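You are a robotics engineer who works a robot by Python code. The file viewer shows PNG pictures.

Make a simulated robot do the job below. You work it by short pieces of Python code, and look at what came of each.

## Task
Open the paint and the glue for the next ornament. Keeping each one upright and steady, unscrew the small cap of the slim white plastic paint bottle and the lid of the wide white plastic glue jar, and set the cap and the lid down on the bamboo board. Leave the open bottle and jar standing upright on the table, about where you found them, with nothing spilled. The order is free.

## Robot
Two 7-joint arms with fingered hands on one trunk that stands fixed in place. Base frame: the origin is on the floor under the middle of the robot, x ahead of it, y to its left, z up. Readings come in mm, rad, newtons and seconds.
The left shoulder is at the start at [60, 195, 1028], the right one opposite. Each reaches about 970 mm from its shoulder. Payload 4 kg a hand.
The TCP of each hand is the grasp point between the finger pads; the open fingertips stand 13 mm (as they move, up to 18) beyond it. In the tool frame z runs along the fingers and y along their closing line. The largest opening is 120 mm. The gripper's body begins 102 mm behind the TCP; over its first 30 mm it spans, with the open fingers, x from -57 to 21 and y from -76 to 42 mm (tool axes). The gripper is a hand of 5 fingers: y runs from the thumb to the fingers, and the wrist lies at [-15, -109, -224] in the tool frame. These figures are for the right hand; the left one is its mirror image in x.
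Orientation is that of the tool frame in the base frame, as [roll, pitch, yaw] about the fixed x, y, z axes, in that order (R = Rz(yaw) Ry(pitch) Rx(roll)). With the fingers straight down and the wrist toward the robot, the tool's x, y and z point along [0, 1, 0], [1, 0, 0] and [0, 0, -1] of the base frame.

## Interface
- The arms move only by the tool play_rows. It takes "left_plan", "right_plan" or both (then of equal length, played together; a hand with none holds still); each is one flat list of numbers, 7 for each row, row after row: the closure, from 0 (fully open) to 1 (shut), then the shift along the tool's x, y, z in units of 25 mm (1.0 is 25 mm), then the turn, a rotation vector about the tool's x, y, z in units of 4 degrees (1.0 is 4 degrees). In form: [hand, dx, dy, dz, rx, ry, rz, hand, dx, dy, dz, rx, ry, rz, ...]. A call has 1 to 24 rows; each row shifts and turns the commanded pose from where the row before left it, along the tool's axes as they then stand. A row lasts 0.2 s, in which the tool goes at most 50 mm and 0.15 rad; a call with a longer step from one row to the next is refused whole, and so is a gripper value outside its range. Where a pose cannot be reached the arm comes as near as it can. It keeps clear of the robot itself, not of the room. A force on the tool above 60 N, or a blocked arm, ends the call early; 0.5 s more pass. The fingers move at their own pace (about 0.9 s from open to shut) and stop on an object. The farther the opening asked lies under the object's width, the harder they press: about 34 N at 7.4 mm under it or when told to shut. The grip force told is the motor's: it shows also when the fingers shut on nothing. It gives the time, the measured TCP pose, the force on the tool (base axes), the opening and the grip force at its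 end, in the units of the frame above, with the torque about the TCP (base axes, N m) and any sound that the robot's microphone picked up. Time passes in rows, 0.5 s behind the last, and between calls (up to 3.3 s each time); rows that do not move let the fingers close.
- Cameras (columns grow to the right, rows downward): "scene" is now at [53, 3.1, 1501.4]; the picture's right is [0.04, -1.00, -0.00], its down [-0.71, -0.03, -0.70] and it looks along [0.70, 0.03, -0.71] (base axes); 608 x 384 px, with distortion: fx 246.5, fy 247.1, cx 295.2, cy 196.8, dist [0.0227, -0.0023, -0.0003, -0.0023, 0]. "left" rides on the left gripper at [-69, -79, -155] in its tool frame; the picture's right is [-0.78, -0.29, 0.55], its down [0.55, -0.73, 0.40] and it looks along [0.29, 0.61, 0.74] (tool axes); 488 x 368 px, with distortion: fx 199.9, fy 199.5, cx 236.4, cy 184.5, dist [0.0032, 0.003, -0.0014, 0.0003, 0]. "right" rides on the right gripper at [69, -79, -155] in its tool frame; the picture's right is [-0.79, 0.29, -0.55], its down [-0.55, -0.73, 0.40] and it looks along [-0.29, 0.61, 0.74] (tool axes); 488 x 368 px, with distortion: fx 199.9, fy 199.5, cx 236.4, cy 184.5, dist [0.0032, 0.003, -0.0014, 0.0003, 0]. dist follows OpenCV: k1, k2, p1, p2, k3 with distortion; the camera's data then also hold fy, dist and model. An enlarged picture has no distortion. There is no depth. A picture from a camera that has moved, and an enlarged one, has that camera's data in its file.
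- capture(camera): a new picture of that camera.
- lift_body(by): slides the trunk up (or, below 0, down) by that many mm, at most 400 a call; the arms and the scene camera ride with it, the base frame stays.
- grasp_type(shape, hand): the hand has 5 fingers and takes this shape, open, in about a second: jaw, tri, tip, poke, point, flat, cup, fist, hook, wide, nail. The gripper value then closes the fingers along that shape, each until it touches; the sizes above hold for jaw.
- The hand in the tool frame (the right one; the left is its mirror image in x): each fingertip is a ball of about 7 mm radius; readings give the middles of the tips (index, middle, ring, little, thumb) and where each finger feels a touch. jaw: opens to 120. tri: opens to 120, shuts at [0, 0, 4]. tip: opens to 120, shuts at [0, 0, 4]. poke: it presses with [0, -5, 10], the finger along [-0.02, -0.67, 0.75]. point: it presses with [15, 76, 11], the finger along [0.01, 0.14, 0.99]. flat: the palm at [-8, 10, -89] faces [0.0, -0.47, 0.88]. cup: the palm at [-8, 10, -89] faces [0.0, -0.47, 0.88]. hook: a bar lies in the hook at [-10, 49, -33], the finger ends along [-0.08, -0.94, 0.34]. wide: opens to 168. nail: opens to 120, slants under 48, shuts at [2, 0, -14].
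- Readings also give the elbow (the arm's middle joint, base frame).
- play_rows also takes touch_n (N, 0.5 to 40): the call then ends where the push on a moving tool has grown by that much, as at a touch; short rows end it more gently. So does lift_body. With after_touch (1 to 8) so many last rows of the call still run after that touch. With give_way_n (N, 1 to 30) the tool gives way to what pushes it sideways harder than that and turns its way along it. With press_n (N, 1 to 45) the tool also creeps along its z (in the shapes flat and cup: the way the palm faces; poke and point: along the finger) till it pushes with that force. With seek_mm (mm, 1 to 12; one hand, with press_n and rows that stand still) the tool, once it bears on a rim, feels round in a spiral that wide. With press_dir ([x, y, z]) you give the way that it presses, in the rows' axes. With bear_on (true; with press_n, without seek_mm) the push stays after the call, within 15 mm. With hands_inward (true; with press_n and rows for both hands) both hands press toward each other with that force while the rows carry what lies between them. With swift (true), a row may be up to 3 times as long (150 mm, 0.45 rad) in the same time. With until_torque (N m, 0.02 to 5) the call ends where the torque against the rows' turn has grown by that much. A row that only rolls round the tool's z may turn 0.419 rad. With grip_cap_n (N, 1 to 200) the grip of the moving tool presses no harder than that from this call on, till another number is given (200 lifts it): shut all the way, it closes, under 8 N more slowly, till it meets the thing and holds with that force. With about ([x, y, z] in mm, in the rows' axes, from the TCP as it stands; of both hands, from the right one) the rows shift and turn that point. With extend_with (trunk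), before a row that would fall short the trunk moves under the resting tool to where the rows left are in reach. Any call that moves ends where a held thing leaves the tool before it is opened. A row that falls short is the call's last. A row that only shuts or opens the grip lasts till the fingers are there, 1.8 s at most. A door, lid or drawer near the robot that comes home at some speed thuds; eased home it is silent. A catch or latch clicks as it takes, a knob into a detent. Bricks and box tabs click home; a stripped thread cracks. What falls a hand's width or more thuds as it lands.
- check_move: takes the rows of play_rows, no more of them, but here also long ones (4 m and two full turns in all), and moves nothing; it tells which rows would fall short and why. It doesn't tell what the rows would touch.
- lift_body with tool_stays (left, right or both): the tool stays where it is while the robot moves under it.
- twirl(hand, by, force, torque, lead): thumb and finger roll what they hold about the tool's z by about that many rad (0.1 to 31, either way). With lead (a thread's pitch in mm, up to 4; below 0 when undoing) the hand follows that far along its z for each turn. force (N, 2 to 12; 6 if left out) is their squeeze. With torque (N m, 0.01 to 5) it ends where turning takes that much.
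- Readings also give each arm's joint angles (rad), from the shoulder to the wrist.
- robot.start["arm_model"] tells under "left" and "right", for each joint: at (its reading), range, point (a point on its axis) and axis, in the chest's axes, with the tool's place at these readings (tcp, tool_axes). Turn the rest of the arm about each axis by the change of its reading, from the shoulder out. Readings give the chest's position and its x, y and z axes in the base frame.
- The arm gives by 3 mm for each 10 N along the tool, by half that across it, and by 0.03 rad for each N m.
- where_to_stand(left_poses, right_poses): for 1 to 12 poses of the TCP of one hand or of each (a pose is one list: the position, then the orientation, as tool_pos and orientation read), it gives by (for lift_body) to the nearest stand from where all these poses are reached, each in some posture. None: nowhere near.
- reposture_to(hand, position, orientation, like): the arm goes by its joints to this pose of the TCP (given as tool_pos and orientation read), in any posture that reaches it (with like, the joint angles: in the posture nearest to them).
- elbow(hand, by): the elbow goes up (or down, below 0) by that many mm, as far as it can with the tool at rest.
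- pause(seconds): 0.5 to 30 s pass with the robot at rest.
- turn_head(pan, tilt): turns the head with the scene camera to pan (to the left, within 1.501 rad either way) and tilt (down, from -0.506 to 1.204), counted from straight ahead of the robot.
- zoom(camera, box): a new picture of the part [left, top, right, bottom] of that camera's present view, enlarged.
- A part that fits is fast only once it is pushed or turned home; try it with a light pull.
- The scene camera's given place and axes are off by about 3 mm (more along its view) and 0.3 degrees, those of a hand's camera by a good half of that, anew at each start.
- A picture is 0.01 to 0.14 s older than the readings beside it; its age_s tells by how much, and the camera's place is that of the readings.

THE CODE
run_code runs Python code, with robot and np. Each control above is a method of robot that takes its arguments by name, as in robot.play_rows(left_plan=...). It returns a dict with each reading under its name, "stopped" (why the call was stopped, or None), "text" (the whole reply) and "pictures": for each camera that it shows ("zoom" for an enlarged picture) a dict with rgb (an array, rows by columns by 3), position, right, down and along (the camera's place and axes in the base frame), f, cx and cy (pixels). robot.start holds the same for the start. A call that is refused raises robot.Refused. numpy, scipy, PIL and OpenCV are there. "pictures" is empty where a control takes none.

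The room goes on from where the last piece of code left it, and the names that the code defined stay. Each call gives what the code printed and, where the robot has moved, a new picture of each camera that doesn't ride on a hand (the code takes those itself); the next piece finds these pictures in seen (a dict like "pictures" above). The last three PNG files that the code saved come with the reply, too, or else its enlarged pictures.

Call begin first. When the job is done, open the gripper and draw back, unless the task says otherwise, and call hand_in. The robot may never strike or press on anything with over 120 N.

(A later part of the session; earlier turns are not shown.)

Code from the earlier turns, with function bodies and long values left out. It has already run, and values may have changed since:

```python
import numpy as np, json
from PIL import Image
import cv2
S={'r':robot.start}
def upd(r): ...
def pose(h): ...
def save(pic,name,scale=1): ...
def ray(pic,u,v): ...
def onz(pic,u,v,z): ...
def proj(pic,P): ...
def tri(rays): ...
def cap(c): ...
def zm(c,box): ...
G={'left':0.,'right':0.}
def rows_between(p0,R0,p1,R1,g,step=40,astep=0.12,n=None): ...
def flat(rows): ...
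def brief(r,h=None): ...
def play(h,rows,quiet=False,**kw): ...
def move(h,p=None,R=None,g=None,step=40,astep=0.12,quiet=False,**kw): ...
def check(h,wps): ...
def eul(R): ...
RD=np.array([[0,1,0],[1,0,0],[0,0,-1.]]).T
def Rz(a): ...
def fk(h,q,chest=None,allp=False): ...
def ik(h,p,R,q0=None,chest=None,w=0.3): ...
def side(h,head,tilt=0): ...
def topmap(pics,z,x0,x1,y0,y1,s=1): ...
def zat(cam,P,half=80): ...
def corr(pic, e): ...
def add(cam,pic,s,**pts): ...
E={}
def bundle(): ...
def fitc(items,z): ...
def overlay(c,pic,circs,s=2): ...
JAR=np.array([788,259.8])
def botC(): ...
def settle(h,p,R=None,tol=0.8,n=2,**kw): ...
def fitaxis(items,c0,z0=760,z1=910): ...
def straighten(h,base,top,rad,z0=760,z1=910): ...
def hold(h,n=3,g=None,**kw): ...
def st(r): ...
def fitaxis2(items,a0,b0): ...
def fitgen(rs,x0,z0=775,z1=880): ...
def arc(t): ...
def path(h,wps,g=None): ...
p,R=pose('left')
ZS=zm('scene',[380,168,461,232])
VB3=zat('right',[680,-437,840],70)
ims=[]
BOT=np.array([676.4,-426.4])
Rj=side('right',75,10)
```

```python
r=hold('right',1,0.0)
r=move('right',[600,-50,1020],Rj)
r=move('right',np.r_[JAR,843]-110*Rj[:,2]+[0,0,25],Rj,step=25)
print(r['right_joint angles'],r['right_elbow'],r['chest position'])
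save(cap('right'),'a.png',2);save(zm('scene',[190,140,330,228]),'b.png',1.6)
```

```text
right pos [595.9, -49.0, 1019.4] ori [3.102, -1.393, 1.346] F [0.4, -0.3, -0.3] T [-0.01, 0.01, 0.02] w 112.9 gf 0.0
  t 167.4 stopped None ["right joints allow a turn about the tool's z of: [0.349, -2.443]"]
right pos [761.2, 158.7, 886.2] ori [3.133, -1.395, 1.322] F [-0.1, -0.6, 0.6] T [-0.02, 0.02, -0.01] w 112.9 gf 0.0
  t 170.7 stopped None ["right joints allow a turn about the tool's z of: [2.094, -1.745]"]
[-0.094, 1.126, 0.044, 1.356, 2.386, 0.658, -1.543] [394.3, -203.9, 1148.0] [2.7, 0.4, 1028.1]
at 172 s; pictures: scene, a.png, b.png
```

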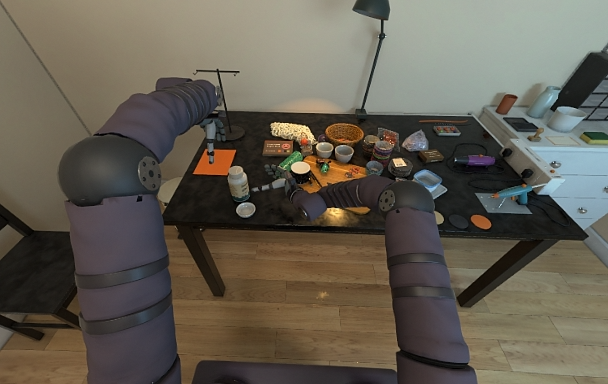

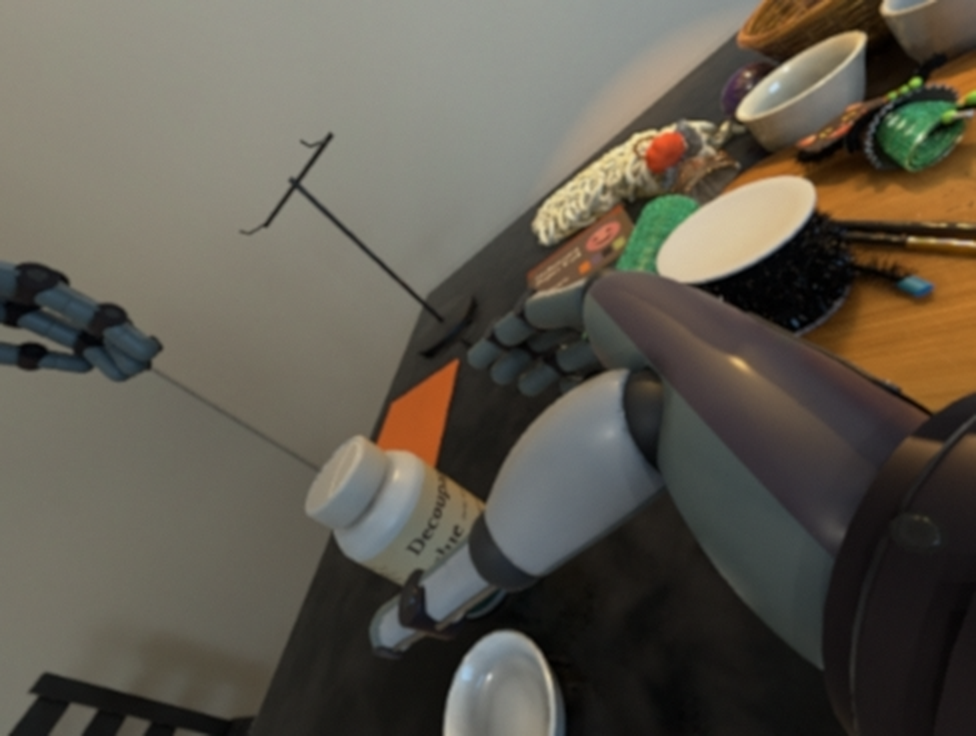

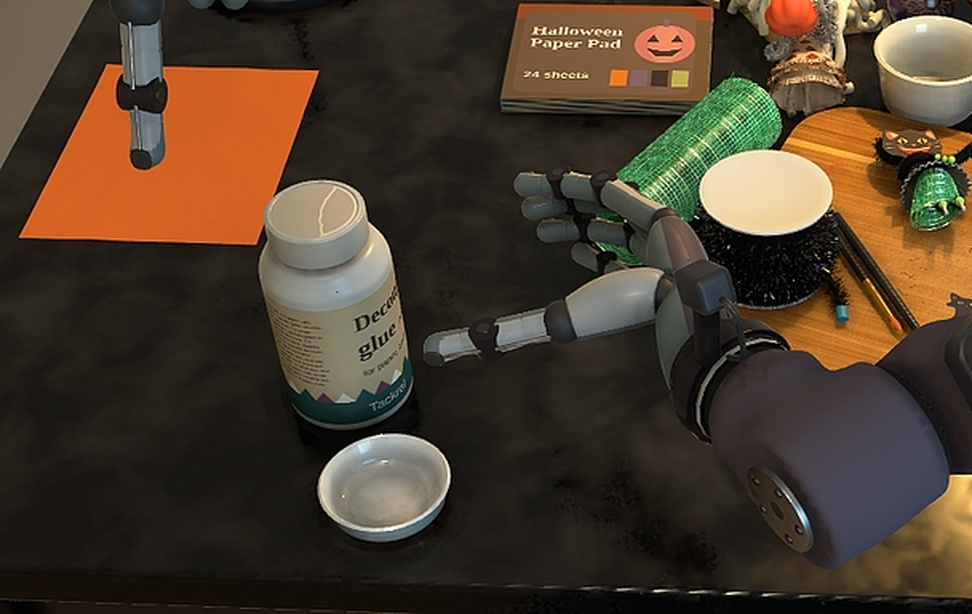

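```python
print(S['r']['right_fingertips'],S['r']['left_fingertips'])
print(check('right',[(np.r_[JAR,843]-50*Rj[:,2],Rj),([*JAR,843],Rj)]))
tg=np.r_[JAR,843]+2*Rj[:,2]+3*Rj[:,1]
r=move('right',tg-55*Rj[:,2],Rj,step=8,touch_n=3)
r=move('right',tg,Rj,step=8,touch_n=2)
r=settle('right',tg,Rj);st(r);print(r['right_joint angles'])
def jarC(c): return [(*c,900,27.4),(*c,880,27.4),(*c,857,37),(*c,763,36)]
V=zat('left',[*JAR,850],90);overlay('left',V,jarC(JAR)).save('a.png')
save(zm('scene',[190,140,330,228]),'b.png',1.6)
```

```text
[[5.9, 66.4, 4.8], [-11.5, 67.6, 5.7], [-27.9, 67.2, -0.2], [-43.5, 68.2, -18.4], [0.4, -67.4, 0.6]] [[-6.0, 67.1, 5.2], [11.7, 67.1, 3.5], [28.3, 66.4, 0.3], [43.3, 69.0, -17.8], [-0.3, -67.2, 1.5]]
every row is in reach
right fingertips at the last pose, as now bent (base frame): [[853.0, 246.0, 849.0], [853.0, 243.0, 832.0], [851.0, 236.0, 816.0], [846.0, 216.0, 805.0], [723.0, 276.0, 844.0]]
right pos [776.3, 207.1, 852.5] ori [-3.093, -1.397, 1.259] F [0.2, -0.4, 0.6] T [-0.03, -0.01, 0.0] w 112.9 gf 0.2
  t 177.8 stopped None ["right joints allow a turn about the tool's z of: [1.745, -1.222]"]
right pos [793.9, 262.5, 843.6] ori [-3.118, -1.401, 1.285] F [-0.3, 0.4, 0.2] T [-0.02, 0.0, 0.0] w 112.9 gf 0.0
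  t 181.0 stopped None ["right joints allow a turn about the tool's z of: [1.396, -0.873]"]
t 183.0 
   left [742.8, 290.6, 1027.2] yaw 0.2 F [-0.3, -0.8, -0.3] T [0.02, -0.01, 0.0] w 112.3 0.0 
   right [790.5, 260.0, 841.2] yaw -14.9 F [-1.0, 0.3, 0.9] T [0.03, -0.01, 0.01] w 112.9 0.0 
[-0.227, 1.417, 0.04, 0.969, 2.485, 0.532, -1.552]
at 185 s; pictures: scene, a.png, b.png
```

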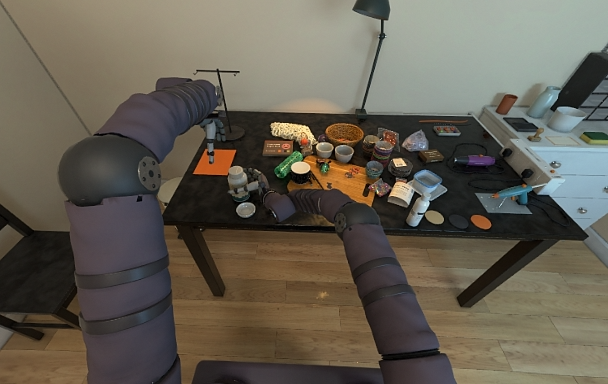

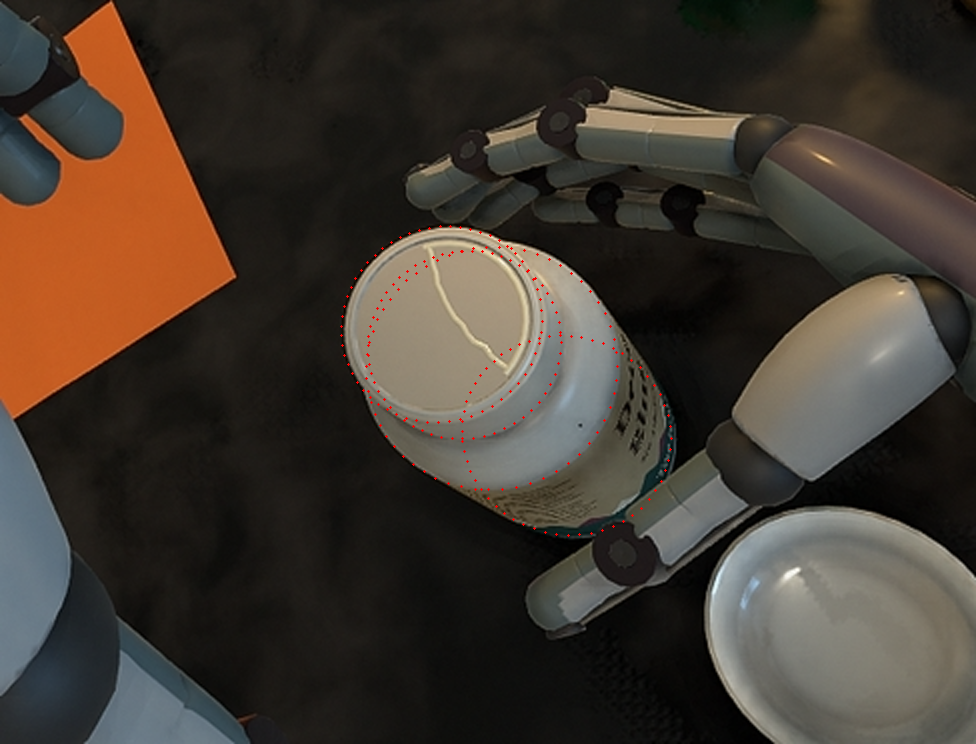

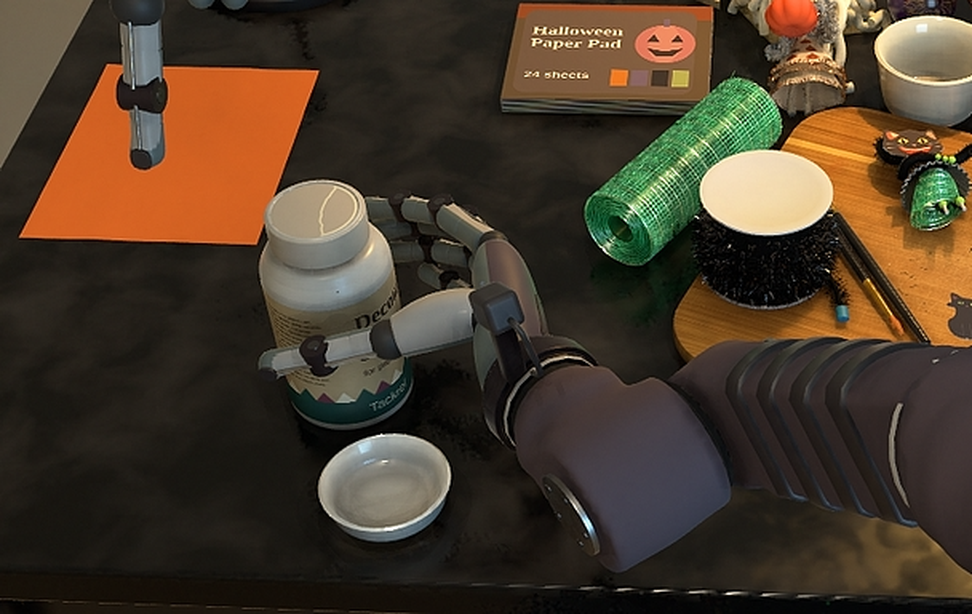

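```python
for g in [0.27,0.33,0.38]:
    r=hold('right',3,g,grip_cap_n=8);print(g,r['right_grip_width'],r['right_grip_force'],r['right_mean force'],r.get('right_touch'),r['right_fingertips'])
V=zat('left',[*JAR,850],90);overlay('left',V,jarC(JAR)).save('a.png')
```

```text
0.27 86.2 0.0 [-0.17, 0.1, 0.09] None [[6.0, 49.7, 5.2], [-11.5, 50.6, 3.7], [-28.3, 51.8, -0.2], [-42.9, 53.9, -14.5], [0.3, -51.7, 3.1]]
0.33 81.2 0.1 [0.0, 0.07, 0.13] None [[6.1, 46.4, 4.8], [-11.3, 47.6, 3.7], [-27.7, 47.5, -0.8], [-43.6, 50.5, -14.8], [-0.3, -48.6, 4.1]]
0.38 75.4 0.1 [0.04, 0.04, 0.08] None [[5.9, 43.5, 5.0], [-10.5, 44.5, 5.6], [-27.0, 44.8, 0.4], [-43.9, 48.1, -14.6], [0.4, -45.0, 3.6]]
at 194 s; pictures: scene, a.png
```

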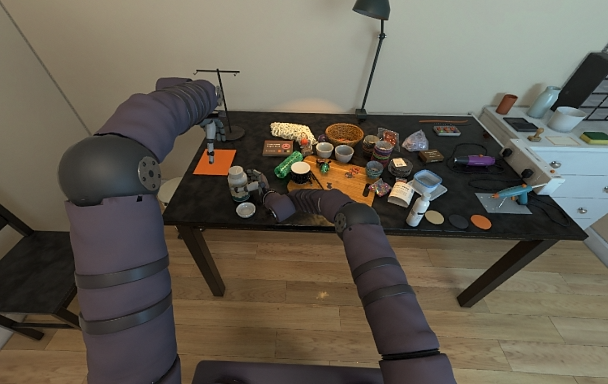

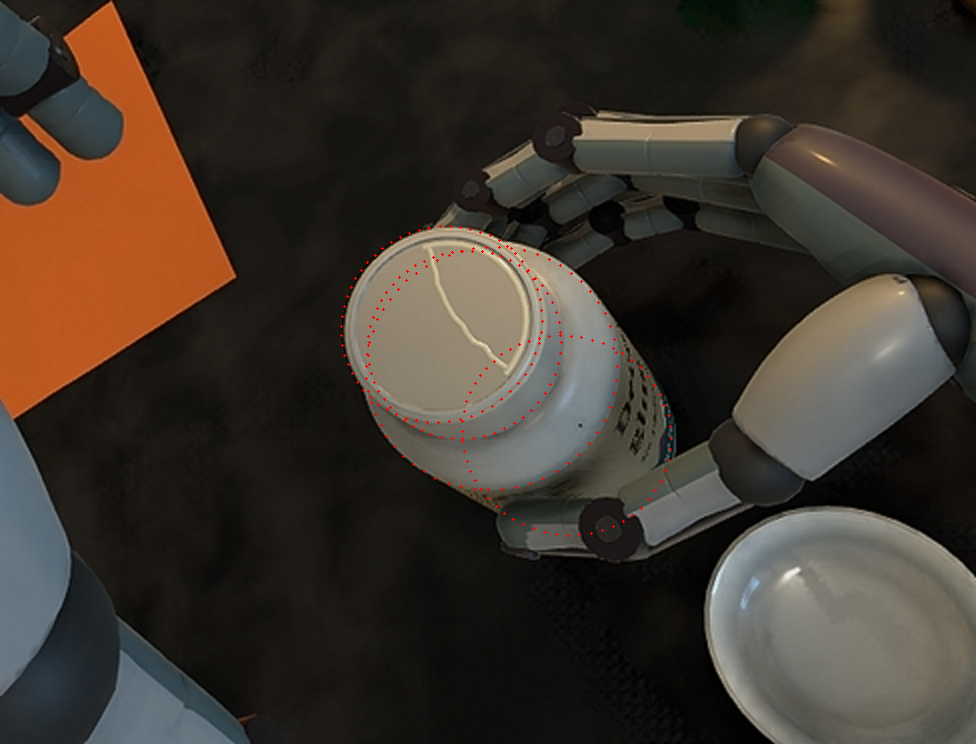

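```python
for g in [0.41,0.44,0.48]:
    r=hold('right',3,g,grip_cap_n=8);print(g,r['right_grip_width'],r['right_grip_force'],r['right_mean force'],r.get('right_touch'),r['right_fingertips'])
V=zat('left',[*JAR,850],90);overlay('left',V,jarC(JAR)).save('a.png')
r=hold('right',4,1,grip_cap_n=20);print(r['right_grip_width'],r['right_grip_force'],r['right_mean force'],r.get('right_touch'),r['right_fingertips'])
V=zat('left',[*JAR,850],90);overlay('left',V,jarC(JAR)).save('b.png')
```

```text
0.41 71.2 0.0 [-0.72, 0.39, -0.05] [None, None, None, None, [0.0, -37.4, 3.5]] [[5.4, 41.7, 4.9], [-11.1, 41.2, 5.0], [-27.6, 43.1, -0.2], [-42.0, 45.1, -14.4], [-0.2, -44.1, 3.9]]
0.44 67.6 3.0 [-0.78, 0.26, 0.03] [[5.1, 36.0, 3.6], [-10.7, 36.5, 4.1], [-28.0, 35.9, -0.2], None, [0.3, -36.4, 3.7]] [[5.8, 40.1, 4.3], [-11.1, 41.2, 5.0], [-28.1, 42.5, 0.1], [-43.7, 39.5, -17.1], [0.3, -41.7, 4.1]]
0.48 67.1 7.7 [-0.67, -0.08, 0.09] [[5.8, 36.2, 4.1], [-10.5, 35.9, 4.5], [-27.6, 36.1, -0.9], None, [0.0, -37.5, 4.9]] [[5.8, 40.1, 4.3], [-10.6, 40.5, 5.1], [-28.1, 42.5, 0.1], [-42.8, 37.7, -16.0], [0.3, -41.7, 4.1]]
65.7 19.6 [-0.41, -0.17, -0.18] [[6.0, 36.3, 3.9], [-11.1, 35.0, 3.9], [-28.1, 36.7, -0.2], None, [0.0, -35.5, 4.5]] [[6.6, 39.8, 5.6], [-10.6, 40.5, 5.1], [-26.5, 42.2, -0.7], [-42.5, 36.5, -15.3], [0.7, -40.6, 3.4]]
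at 204 s; pictures: scene, a.png, b.png
```

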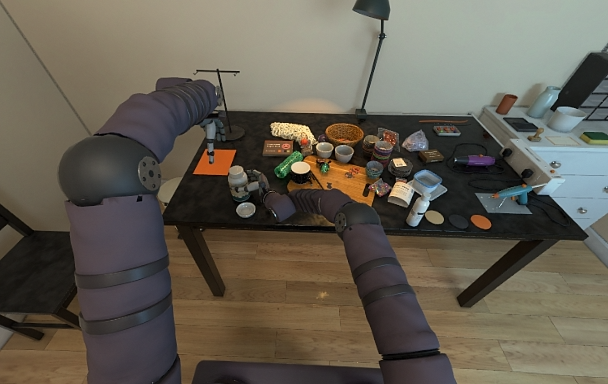

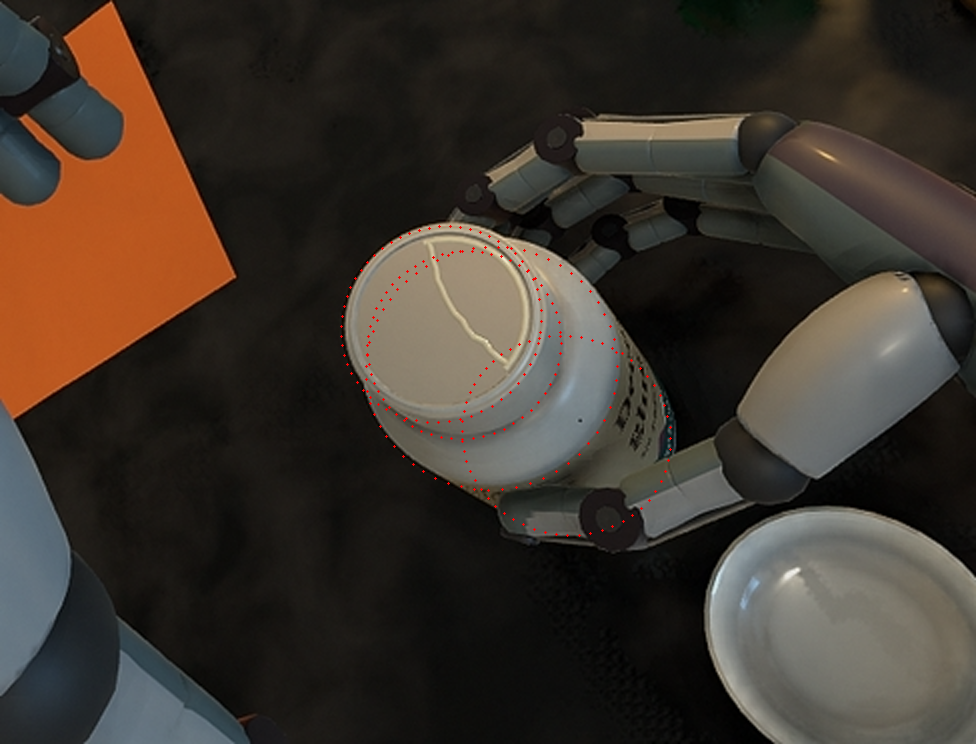

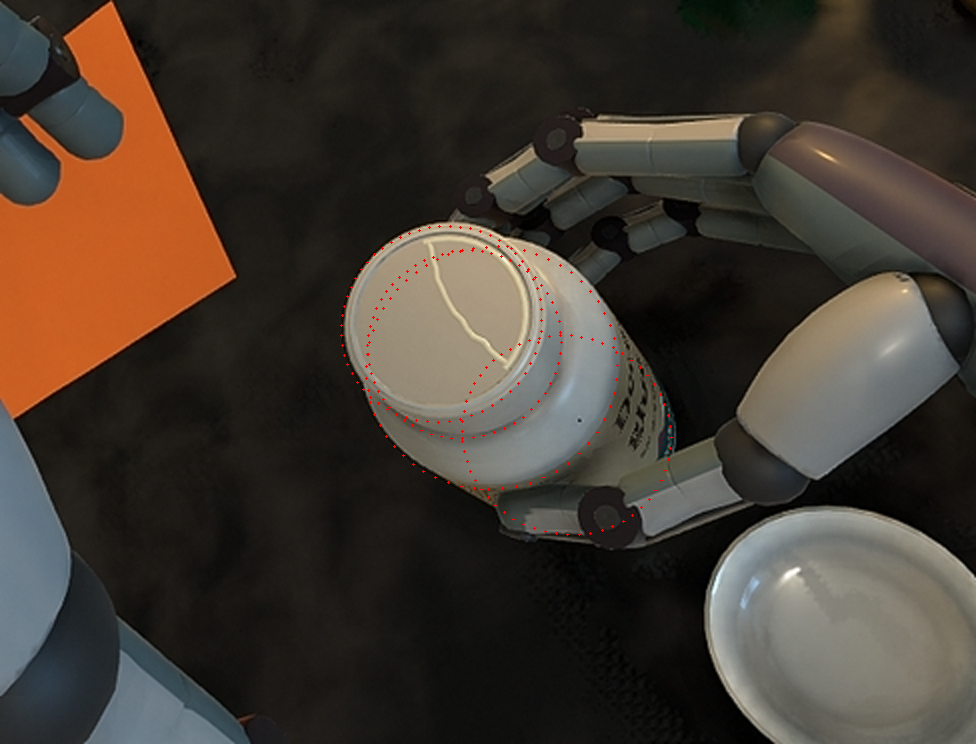

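```python
JC=JAR+[1.0,-0.3]
r=hold('right',3,1,grip_cap_n=30)
r=play('right',rows_between(*pose('right'),pose('right')[0]+[0,0,-1.5],pose('right')[1],1,n=2)+[[1,0,0,0,0,0,0]]*3,quiet=True);st(r)
Rg=Rz(-40)@RD
OFF=np.array([3.,0,0])
r=move('left',np.r_[JC,940]-Rg@OFF,Rg,g=0.3,step=20)
tg=np.r_[JC,895]-Rg@OFF
r=move('left',tg,Rg,step=8,touch_n=3);r=settle('left',tg,Rg);st(r)
for g in [0.46,0.52,0.56,0.60]:
    r=hold('left',3,g,grip_cap_n=8);print(g,r['left_grip_width'],r['left_grip_force'],r['left_mean force'],r.get('left_touch'),r['left_fingertips'])
save(zat('right',[*JC,885],80),'a.png',2);save(zat('left',[*JC,890],80),'b.png',2)
```

```text
t 208.5 
   left [742.7, 290.6, 1027.2] yaw 0.2 F [-0.08, -0.01, 0.16] T [-0.02, 0.01, 0.01] w 112.3 0.0 
   right [789.9, 260.1, 842.4] yaw -15.0 F [-1.06, 0.85, 2.22] T [0.0, -0.14, 0.02] w 62.6 30.1 [[5.7, 36.6, 4.2], [-10.9, 37.1, 3.0], [-28.7, 37.1, -0.5], None, [-0.5, -36.6, 4.9]]
left pos [784.7, 256.3, 943.1] ori [-3.14, 0.0, 0.869] F [0.2, -0.5, 0.6] T [0.02, 0.01, 0.02] w 83.7 gf 0.1
  t 211.2 stopped None ['right_touch: [[6.1, 36.1, 4.0], [-10.9, 36.9, 4.6], [-26.5, 36.1, -0.1], -, [-0.8, -35.8, 4.6]]', "left joints allow a turn about the tool's z of: [0.175, -2.094]"]
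left pos [788.0, 255.9, 892.9] ori [-3.139, 0.0, 0.87] F [0.2, 0.2, -0.1] T [-0.02, -0.01, -0.02] w 83.7 gf 0.0
  t 213.6 stopped None ['right_touch: [[6.8, 35.5, 3.2], [-10.8, 36.5, 4.2], [-26.4, 37.0, -0.3], -, [-0.4, -36.1, 4.4]]', "left joints allow a turn about the tool's z of: [0.349, -2.094]"]
t 214.6 
   left [786.5, 256.8, 895.3] yaw -40.2 F [-0.2, 0.0, 0.4] T [0.03, -0.01, 0.02] w 83.7 0.0 
   right [790.2, 259.9, 842.3] yaw -15.0 F [-1.3, 0.6, 2.4] T [-0.06, -0.07, 0.01] w 62.4 30.0 [[6.1, 35.9, 3.9], [-11.6, 36.4, 4.1], [-26.5, 36.6, -0.1], None, [-0.6, -36.1, 5.2]]
0.46 66.2 0.1 [-0.15, -0.1, -0.14] None [[-6.2, 38.8, 4.6], [11.5, 38.4, 4.6], [27.5, 39.5, -0.7], [42.2, 43.3, -15.1], [-0.6, -40.3, 4.3]]
0.52 57.6 0.0 [0.02, -0.01, -0.05] None [[-6.5, 36.2, 5.2], [11.1, 36.1, 4.6], [26.8, 35.7, 1.5], [42.1, 39.0, -15.6], [-0.1, -36.2, 3.6]]
0.56 50.5 1.7 [0.29, -0.25, 0.02] [[-3.5, 27.4, 5.4], [9.7, 27.6, 4.9], None, None, [-0.3, -25.6, 3.9]] [[-5.8, 31.5, 5.0], [10.4, 33.7, 4.7], [26.8, 27.5, 0.1], [41.7, 31.0, -15.2], [-0.1, -33.2, 4.2]]
0.6 48.3 4.1 [0.27, -0.93, -0.02] [[-4.0, 27.1, 4.9], [10.3, 27.2, 5.1], None, None, [-0.1, -26.1, 3.5]] [[-5.8, 31.5, 5.0], [11.2, 33.1, 5.0], [27.1, 26.2, 0.4], [42.5, 29.3, -15.2], [0.3, -32.4, 3.5]]
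at 220 s; pictures: scene, a.png, b.png
```

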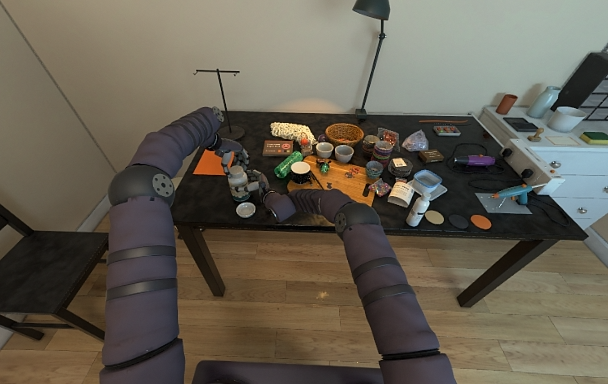

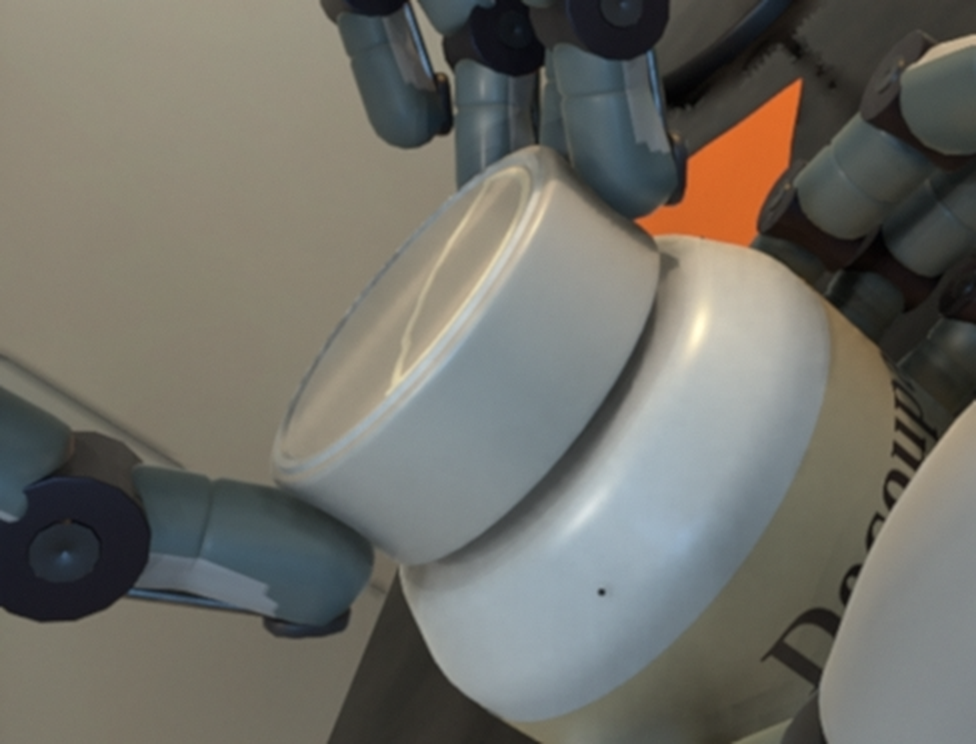

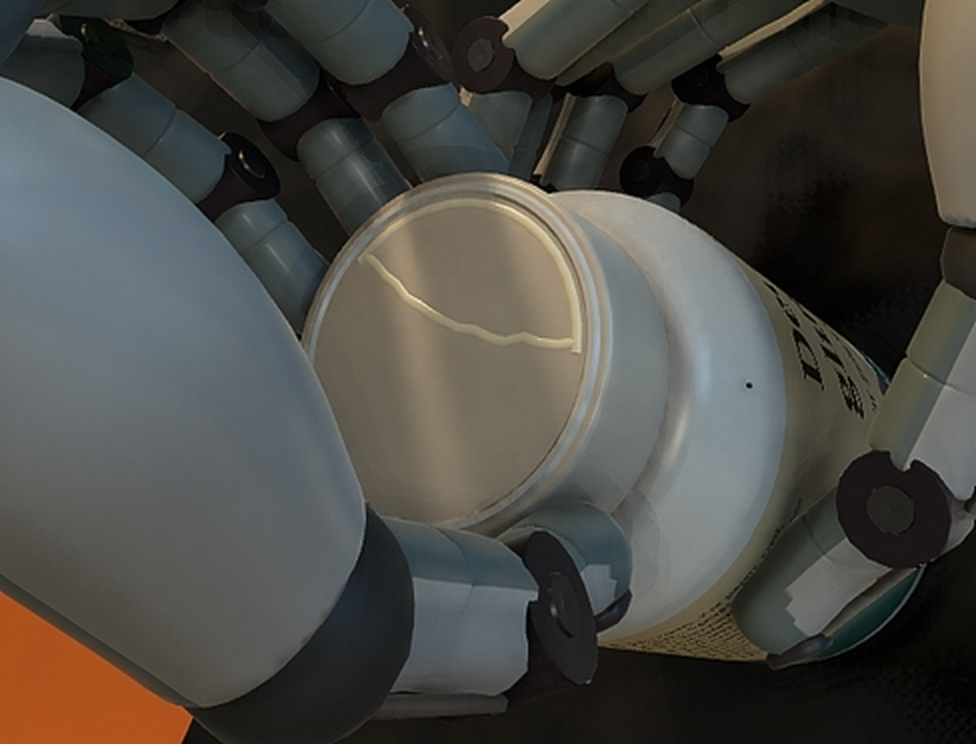

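```python
r=hold('left',4,1,grip_cap_n=34);r=hold('right',3,1,grip_cap_n=34);st(r)
def tw(h,deg,about,n=2,dz=0,**kw):
    r=play(h,[[1,0,0,dz/25/n,0,0,-deg/4/n]]*n,quiet=True,about=list(about),**kw)
    o='right' if h=='left' else 'left'
    R=pose(h)[1];tp=r[h+'_fingertips']
    print('yaw %.1f'%np.degrees(np.arctan2(R[1,1],R[0,1])),'Tz',r[h+'_wrist_torque'][2],r[o+'_wrist_torque'][2],'F',r[h+'_ft_force'],r[o+'_ft_force'],'z',r[h+'_tool_pos'][2],'w',r[h+'_grip_width'],r[h+'_grip_force'],'thumb',tp[4],'\n    touch',r.get(h+'_touch'),'\n    hold',r.get(o+'_touch'),[l for l in r['text'].split('\n') if 'sound' in l or 'hear' in l])
    return r
for i in range(5):
    r=tw('left',4,[3,0.5,0])
    if r['stopped'] or abs(r['left_fingertips'][4][0])>4.5: break
save(zat('left',[*JC,890],80),'b.png',2)
```

```text
t 221.7 
   left [788.0, 257.3, 894.8] yaw -39.9 F [-1.32, -1.9, 1.4] T [-0.05, 0.04, -0.14] w 40.2 34.1 [[-4.9, 28.8, 4.6], [10.4, 28.9, 5.1], [24.1, 20.4, 0.2], None, [-0.1, -25.2, 3.6]]
   right [790.8, 258.7, 841.8] yaw -14.7 F [-0.01, 0.46, 3.31] T [0.0, -0.06, 0.17] w 61.6 34.2 [[6.0, 37.4, 4.7], [-10.7, 36.8, 4.7], [-27.5, 37.8, 0.2], None, [-0.9, -35.5, 5.2]]
yaw -36.7 Tz -0.31 0.23 F [0.3, -2.3, 0.7] [2.3, 1.0, 2.4] z 894.5 w 39.4 34.0 thumb [2.4, -29.2, 3.2] 
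    touch [[-5.3, 27.0, 4.6], [11.1, 28.8, 5.1], [23.5, 22.8, -0.2], None, [2.0, -26.0, 3.8]] 
    hold [[5.7, 37.6, 4.9], [-10.1, 36.5, 6.2], [-26.7, 38.0, 0.4], None, [0.4, -35.0, 5.6]] []
yaw -32.5 Tz -0.45 0.43 F [0.2, -2.2, 0.3] [1.1, 1.7, 3.2] z 894.8 w 38.9 34.5 thumb [3.7, -29.5, 4.2] 
    touch [[-4.7, 26.9, 4.6], [10.2, 29.3, 4.8], [24.7, 22.2, -0.7], None, [4.2, -25.4, 4.1]] 
    hold [[6.4, 36.9, 5.0], [-10.2, 37.0, 5.4], [-26.7, 38.1, 0.2], None, [0.5, -35.1, 4.5]] []
yaw -29.1 Tz -0.77 0.77 F [-1.0, -2.4, -0.3] [0.9, 2.5, 3.9] z 894.7 w 38.4 34.1 thumb [3.7, -29.5, 4.2] 
    touch [[-5.2, 27.0, 4.7], [9.7, 29.1, 4.7], [24.1, 21.7, -2.3], None, [4.8, -26.0, 3.8]] 
    hold [[5.7, 37.4, 4.4], [-10.1, 38.0, 4.8], [-27.1, 38.4, 1.3], None, [-1.4, -34.6, 5.0]] []
yaw -25.5 Tz -0.92 0.9 F [-0.5, -2.0, -0.5] [2.3, 2.1, 2.7] z 894.4 w 38.4 34.2 thumb [3.7, -29.5, 4.2] 
    touch [[-5.9, 27.1, 5.1], [8.9, 29.0, 5.3], [24.8, 21.3, -1.3], None, [3.1, -26.3, 4.3]] 
    hold [[5.9, 37.2, 5.2], [-11.2, 38.3, 4.7], [-26.2, 38.5, 1.2], None, [-0.8, -34.9, 4.9]] []
yaw -21.2 Tz -0.48 0.53 F [2.3, 0.6, 1.3] [-1.0, -0.5, 3.1] z 895.0 w 38.9 33.8 thumb [-5.7, -29.2, 3.9] 
    touch [[-3.7, 28.2, 4.3], [11.0, 27.4, 5.1], [22.9, 19.2, 0.4], None, [-3.9, -25.2, 3.1]] 
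    hold [[6.4, 37.2, 4.9], [-11.1, 37.4, 4.6], [-27.1, 38.1, 0.6], None, [0.5, -35.7, 4.9]] []
at 226 s; pictures: scene, b.png
```

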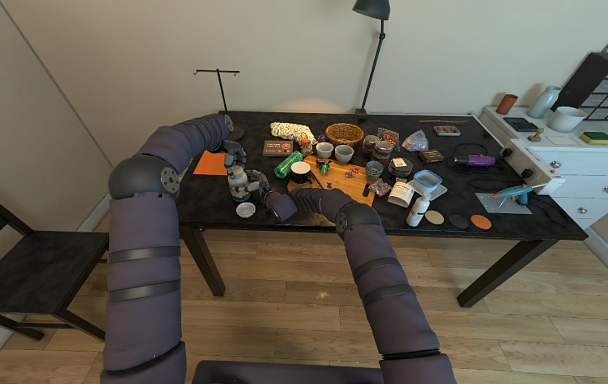

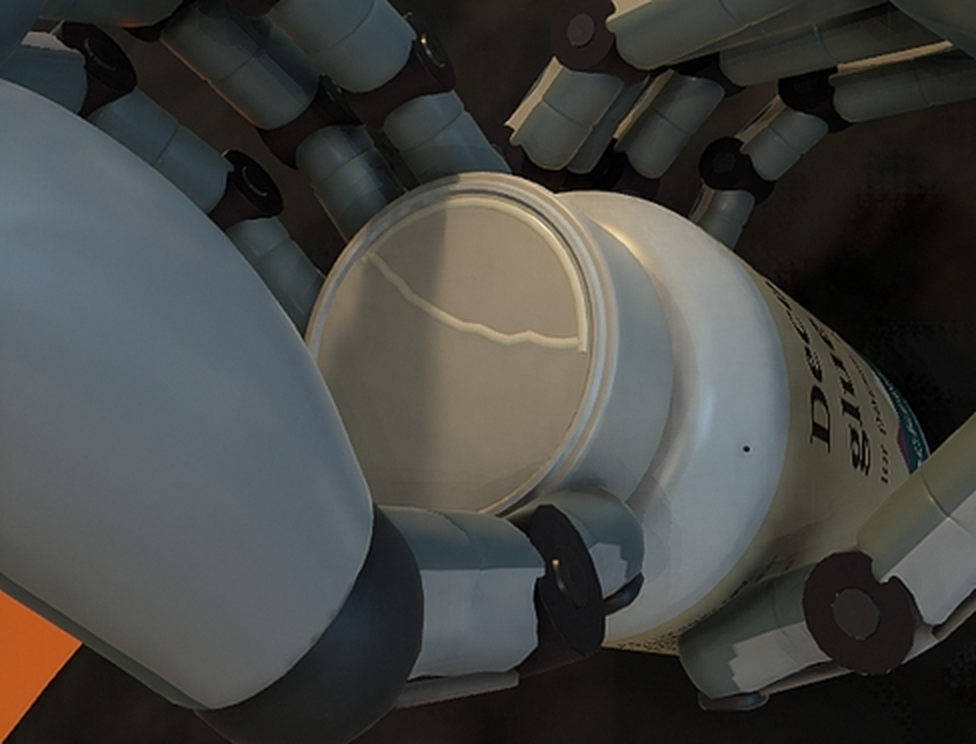

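```python
for i in range(7):
    r=tw('left',12,[3,0.5,0],n=3,dz=-0.1)
    if r['stopped'] or abs(r['left_fingertips'][4][0])>8: break
save(zat('left',[*JC,890],80),'b.png',2);save(zat('right',[*JC,885],80),'a.png',2)
```

```text
yaw -7.8 Tz 0.05 -0.06 F [0.2, 0.4, -0.1] [-1.3, -0.7, 2.5] z 895.1 w 39.0 33.5 thumb [-5.9, -28.2, 3.7] 
    touch [[-2.8, 29.8, 5.0], [11.7, 28.0, 5.1], [23.3, 21.5, -0.6], None, [-5.0, -23.8, 4.4]] 
    hold [[6.5, 37.1, 4.4], [-10.8, 37.0, 5.2], [-27.1, 37.0, 0.2], None, [0.4, -35.5, 4.9]] []
yaw 4.1 Tz -0.07 0.01 F [1.6, -2.8, -0.8] [-2.0, 1.6, 2.7] z 895.1 w 40.7 34.2 thumb [3.2, -29.4, 4.0] 
    touch [[-4.8, 27.0, 4.8], [10.5, 29.4, 5.2], [24.2, 22.3, -1.1], None, [3.2, -26.2, 3.7]] 
    hold [[6.2, 37.1, 5.3], [-11.3, 36.8, 5.3], [-26.8, 37.4, 0.4], None, [0.4, -34.3, 5.5]] []
yaw 16.1 Tz -0.08 0.08 F [4.0, -0.9, -0.3] [-1.4, 0.3, 1.9] z 894.8 w 39.8 34.4 thumb [-0.2, -29.6, 4.7] 
    touch [[-3.9, 28.1, 5.4], [11.6, 29.0, 4.3], [23.6, 21.7, -1.3], None, [0.6, -25.4, 4.0]] 
    hold [[5.9, 37.5, 4.6], [-10.3, 36.9, 5.0], [-27.0, 38.0, 0.9], None, [0.1, -35.1, 5.3]] []
yaw 28.0 Tz -0.08 0.06 F [3.9, -0.2, 0.2] [-2.6, 1.0, 1.2] z 895.6 w 39.8 34.5 thumb [-1.2, -29.0, 3.3] 
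    touch [[-3.6, 27.8, 5.0], [11.1, 27.9, 4.8], [23.6, 21.0, -1.6], None, [0.1, -25.0, 3.7]] 
    hold [[6.7, 37.4, 5.0], [-9.4, 36.9, 5.3], [-26.8, 38.6, 0.8], None, [0.3, -34.3, 4.7]] []
yaw 40.2 Tz -0.07 0.07 F [4.8, 0.7, -0.4] [-2.9, 0.4, 2.1] z 895.8 w 39.8 34.0 thumb [-0.1, -28.1, 3.9] 
    touch [[-4.4, 28.5, 4.5], [10.9, 29.0, 5.1], [24.0, 21.3, -0.5], None, [-0.2, -25.4, 3.9]] 
    hold [[5.7, 36.4, 4.6], [-9.4, 37.1, 5.6], [-26.6, 38.2, -0.1], None, [0.2, -34.8, 5.1]] []
yaw 52.2 Tz -0.08 0.1 F [4.8, -0.6, -0.9] [-3.6, -0.9, 2.3] z 895.8 w 39.4 34.5 thumb [-0.1, -28.1, 3.9] 
    touch [[-3.9, 28.2, 5.1], [12.0, 29.8, 5.0], [24.3, 21.6, -1.0], None, [0.7, -25.5, 4.2]] 
    hold [[6.2, 36.8, 5.2], [-10.5, 37.1, 5.2], [-26.9, 38.0, -0.1], None, [-0.1, -34.6, 5.3]] []
yaw 64.0 Tz -0.08 0.06 F [6.1, 0.0, 0.0] [-5.0, -0.3, 3.6] z 895.6 w 39.5 33.7 thumb [-0.1, -28.1, 3.9] 
    touch [[-4.2, 27.7, 4.4], [11.0, 28.3, 5.2], [24.3, 21.1, -0.9], None, [0.0, -24.5, 4.0]] 
    hold [[5.8, 37.4, 5.0], [-10.4, 36.3, 4.9], [-26.5, 37.8, -0.3], None, [-0.3, -34.6, 4.9]] []
at 234 s; pictures: scene, b.png, a.png
```

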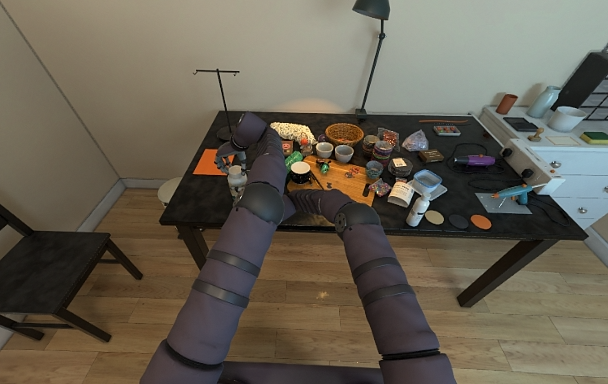

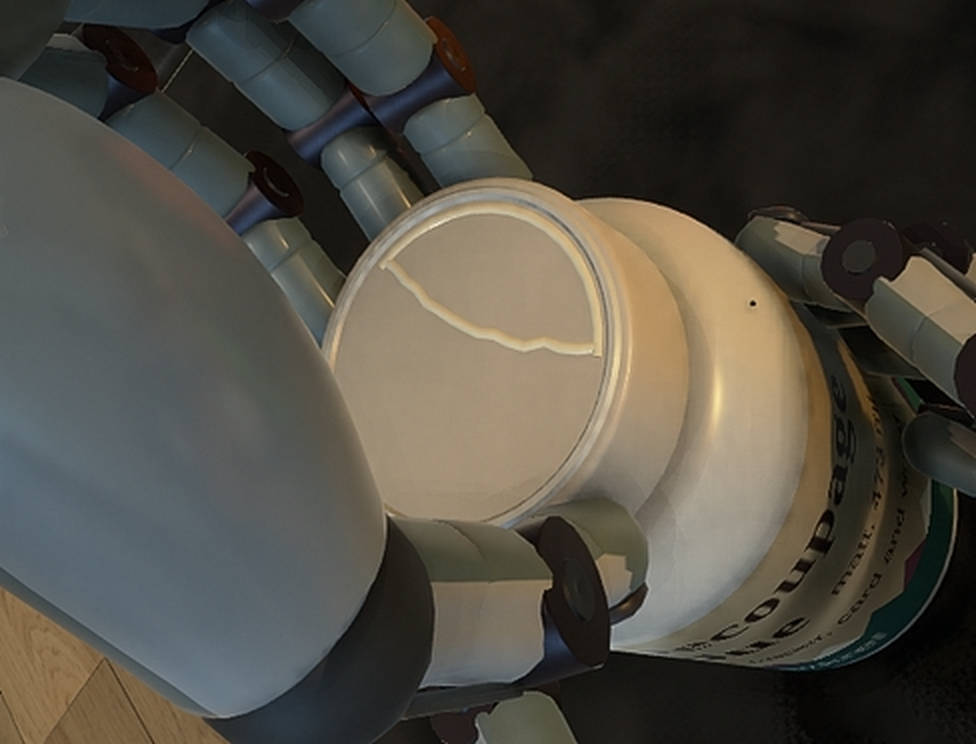

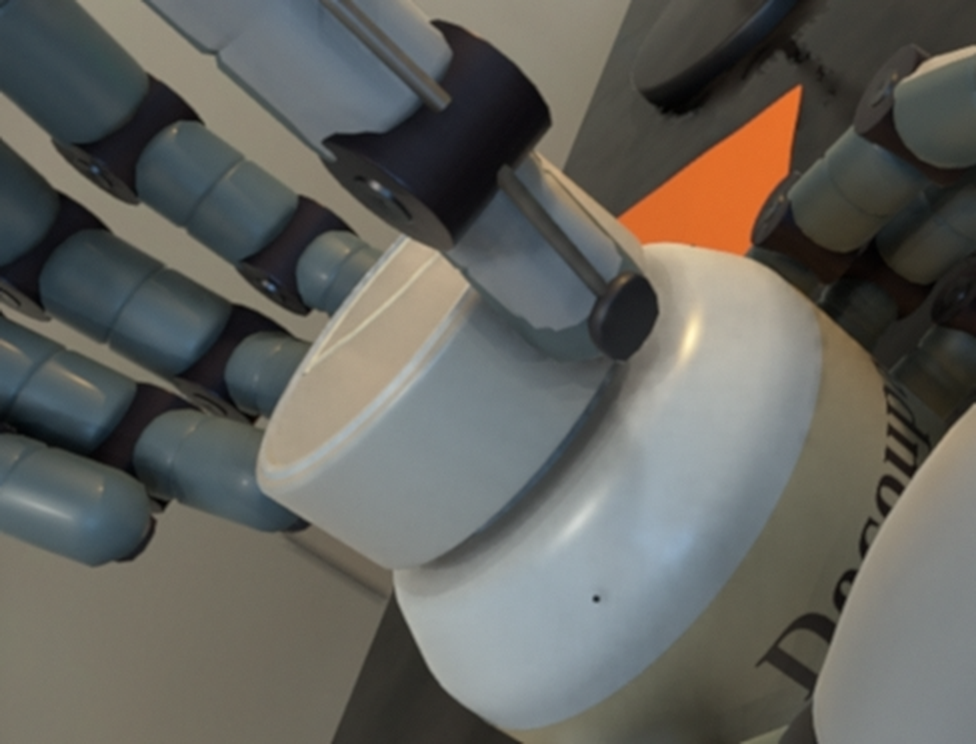

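```python
def stroke(h,C,z,a0,a1,off,gopen,gnear,force,rise,pull=2.5):
    # open, swing back, close in steps, turn, light pull
    r=hold(h,1,gopen)
    off=np.array(off,float)
    p0,R0=pose(h);cur=np.degrees(np.arctan2(R0[1,1],R0[0,1]))
    n=max(1,int(abs(cur-a0)/8)+1)
    wps=[(np.r_[C,z]-Rz(a)@RD@off,Rz(a)@RD) for a in np.linspace(cur,a0,n+1)[1:]]
    r=play(h,path(h,wps),quiet=True)
    if r['stopped']: return r
    settle(h,*wps[-1],tol=0.7)
    for g in gnear: r=hold(h,1,g,grip_cap_n=force)
    r=hold(h,3,1,grip_cap_n=force);print('gripped');st(r)
    N=int(abs(a1-a0)/5)+1
    r=play(h,[[1,0,0,-rise/25/N,0,0,-(a1-a0)/4/N]]*N,quiet=True,about=list(off),until_torque=0.4)
    print('turned',r['stopped'],r[h+'_wrist_torque'])
    r=hold(h,3);st(r)
    if pull:
        r=play(h,[[1,0,0,-pull/50,0,0,0]]*2+[[1,0,0,0,0,0,0]]*3,quiet=True);print('pulled');st(r)
    return r
r=hold('left',2,1,grip_cap_n=12)
r=hold('right',3,1,grip_cap_n=20);st(r)
r=stroke('left',JC,896,-42,64,[2.7,0.8,0],0.42,[0.52,0.57],12,1.0)
save(zat('right',[*JC,885],80),'a.png',2)
```

```text
t 236.2 
   left [791.7, 257.3, 895.6] yaw 64.2 F [6.42, 0.58, -0.06] T [-0.02, -0.04, -0.03] w 46.2 11.6 [[-5.2, 27.5, 5.3], [10.0, 28.9, 4.8], [23.0, 21.1, -1.0], None, [-0.5, -26.9, 3.3]]
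   right [788.8, 258.8, 842.5] yaw -14.9 F [-5.06, -0.66, 2.89] T [-0.06, -0.21, 0.01] w 62.6 20.7 [[5.9, 35.8, 4.5], [-9.6, 36.0, 5.5], [-27.1, 36.4, 1.7], None, [-1.1, -35.6, 5.5]]
gripped
t 247.3 
   left [789.6, 258.0, 896.8] yaw -41.7 F [-0.22, -0.32, 0.11] T [-0.02, -0.03, -0.02] w 47.4 12.4 [[-4.7, 27.5, 4.5], [11.5, 27.2, 5.1], None, None, [0.1, -25.5, 3.0]]
   right [790.2, 258.5, 841.3] yaw -14.9 F [0.13, 0.78, 1.68] T [-0.05, -0.14, 0.0] w 64.3 20.2 [[5.3, 37.0, 5.5], [-11.0, 36.7, 5.1], [-27.2, 38.1, 0.6], None, [0.0, -35.3, 4.2]]
turned None [0.0, -0.03, -0.07]
t 253.4 
   left [794.0, 256.8, 899.2] yaw 64.1 F [-0.4, 0.6, 1.15] T [0.01, -0.01, -0.07] w 47.8 12.2 [[-4.7, 26.6, 4.3], [9.8, 27.3, 3.5], None, None, [-0.6, -26.3, 3.4]]
   right [790.0, 257.8, 841.1] yaw -14.7 F [0.69, 0.27, 0.71] T [0.0, -0.11, 0.08] w 64.3 19.7 [[5.4, 36.6, 4.9], [-11.4, 37.1, 3.8], [-27.3, 37.3, -0.1], None, [-0.6, -35.7, 3.4]]
pulled
t 254.7 
   left [794.7, 257.8, 898.8] yaw 64.1 F [-1.18, -0.22, -0.42] T [-0.03, -0.03, -0.06] w 47.8 12.2 [[-5.1, 25.9, 5.3], [9.5, 27.1, 4.9], None, None, [-0.7, -26.8, 2.9]]
   right [790.1, 258.0, 841.2] yaw -14.9 F [0.99, 0.38, 0.74] T [-0.03, -0.07, 0.06] w 64.3 20.2 [[5.7, 37.0, 5.3], [-10.8, 37.9, 5.2], [-27.0, 36.9, 0.2], None, [-0.1, -34.9, 3.6]]
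at 255 s; pictures: scene, a.png
```

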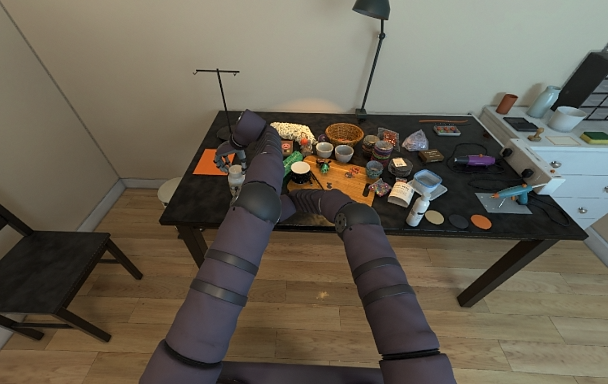

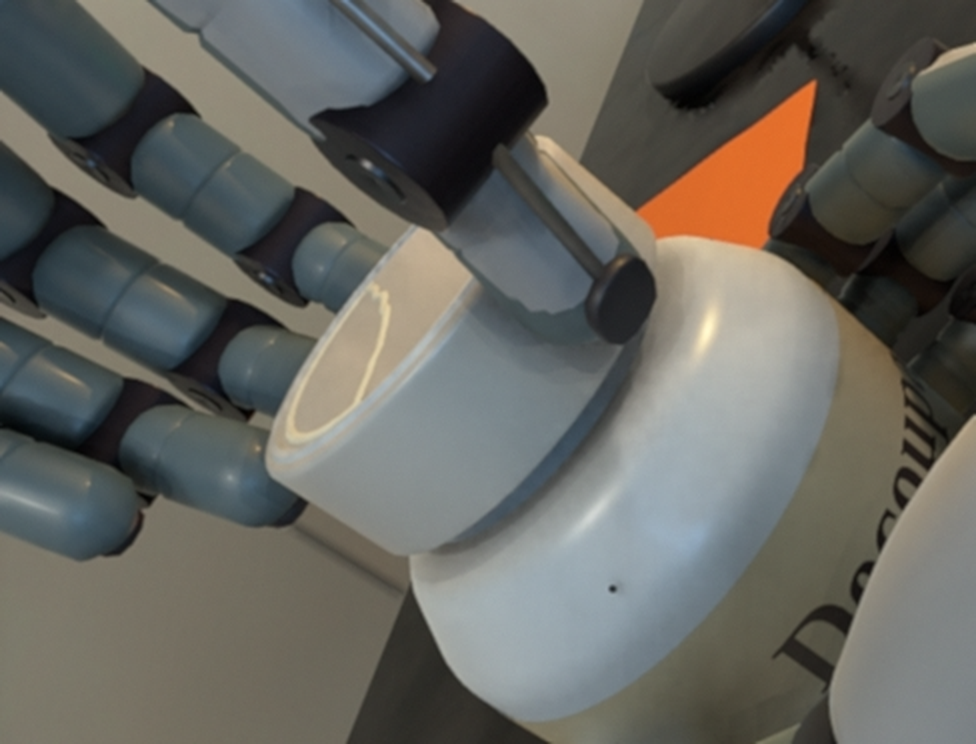

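```python
JC=np.array([790.6,259.3])
def pulltest(h,mm=6,f=2.5):
    z0=pose(h)[0][2]
    r=play(h,[[1,0,0,-1/25,0,0,0]]*mm,quiet=True,touch_n=f)
    r2=hold(h,3);print('pull: stopped',r['stopped'],'dz',round(pose(h)[0][2]-z0,1));st(r2);return r
r=stroke('left',JC,897.5,-42,64,[2.7,0.8,0],0.42,[0.52,0.57],12,1.5,pull=0)
A=zat('right',[*JC,885],80);save(A,'a.png',2)
r=pulltest('left')
B=zat('right',[*JC,885],80);save(B,'b.png',2)
```

```text
gripped
t 263.5 
   left [788.4, 256.6, 899.2] yaw -42.1 F [-0.58, -0.4, -0.11] T [-0.02, -0.02, -0.02] w 47.6 11.5 [[-4.7, 26.8, 4.7], [10.8, 27.9, 5.3], None, None, [1.2, -26.0, 3.7]]
   right [790.1, 258.2, 841.0] yaw -15.0 F [0.53, 0.0, 1.23] T [-0.04, -0.1, -0.03] w 64.3 19.8 [[6.1, 36.9, 4.6], [-11.3, 36.3, 5.4], [-26.5, 36.8, 0.6], None, [-0.5, -36.0, 4.1]]
turned None [-0.02, -0.04, -0.07]
t 269.0 
   left [792.9, 257.0, 899.7] yaw 64.4 F [2.81, 0.01, -3.53] T [0.0, -0.01, -0.06] w 47.0 12.1 [[-4.8, 27.3, 5.0], [10.3, 27.8, 3.4], None, None, [0.0, -25.8, 3.1]]
   right [789.6, 257.9, 840.8] yaw -14.9 F [-2.45, 0.17, 1.87] T [-0.03, -0.12, 0.02] w 64.6 20.8 [[6.2, 35.8, 4.9], [-9.8, 35.8, 4.1], [-27.4, 36.2, 1.3], None, [0.2, -36.1, 3.9]]
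left pos [793.4, 257.3, 899.5] ori [-3.141, -0.001, 2.695] F [1.9, -1.4, -1.9] T [0.0, -0.03, -0.03] w 46.9 gf 12.0
  t 270.2 stopped stopped in row 4 (left hand): the force on the tool changed by as much as was asked; the commanded pose now lies on the row's line, as far along as the tool got ['left_touch: [[-5.2, 27.0, 4.9], [10.4, 28.2, 4.3], -, -, [-0.4, -25.9, 2.8]]', 'right_touch: [[6.3, 35.9, 5.6], [-10.7, 36.1, 3.3], [-27.1, 37.1, 0.6], -, [0.0, -36.6, 3.5]]', "left joints allow a turn about the tool's z of: [2.094, -0.349]", "stopped in row 4 (left hand): the force on the tool changed by as much as was asked; the commanded pose now lies on the row's line, as far along as the tool got"]
pull: stopped stopped in row 4 (left hand): the force on the tool changed by as much as was asked; the commanded pose now lies on the row's line, as far along as the tool got dz -0.3
t 270.9 
   left [793.4, 257.3, 899.4] yaw 64.4 F [2.0, -0.53, -2.11] T [-0.04, -0.07, -0.02] w 46.9 11.9 [[-5.0, 26.9, 5.2], [9.7, 27.8, 3.3], None, None, [-0.3, -25.4, 3.6]]
   right [789.6, 258.1, 841.0] yaw -14.8 F [-0.76, -0.1, 1.31] T [-0.03, -0.13, 0.01] w 64.8 20.8 [[7.3, 36.1, 4.9], [-11.1, 36.6, 4.7], [-26.8, 37.3, 0.2], None, [0.5, -35.9, 4.3]]
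at 271 s; pictures: scene, a.png, b.png
```

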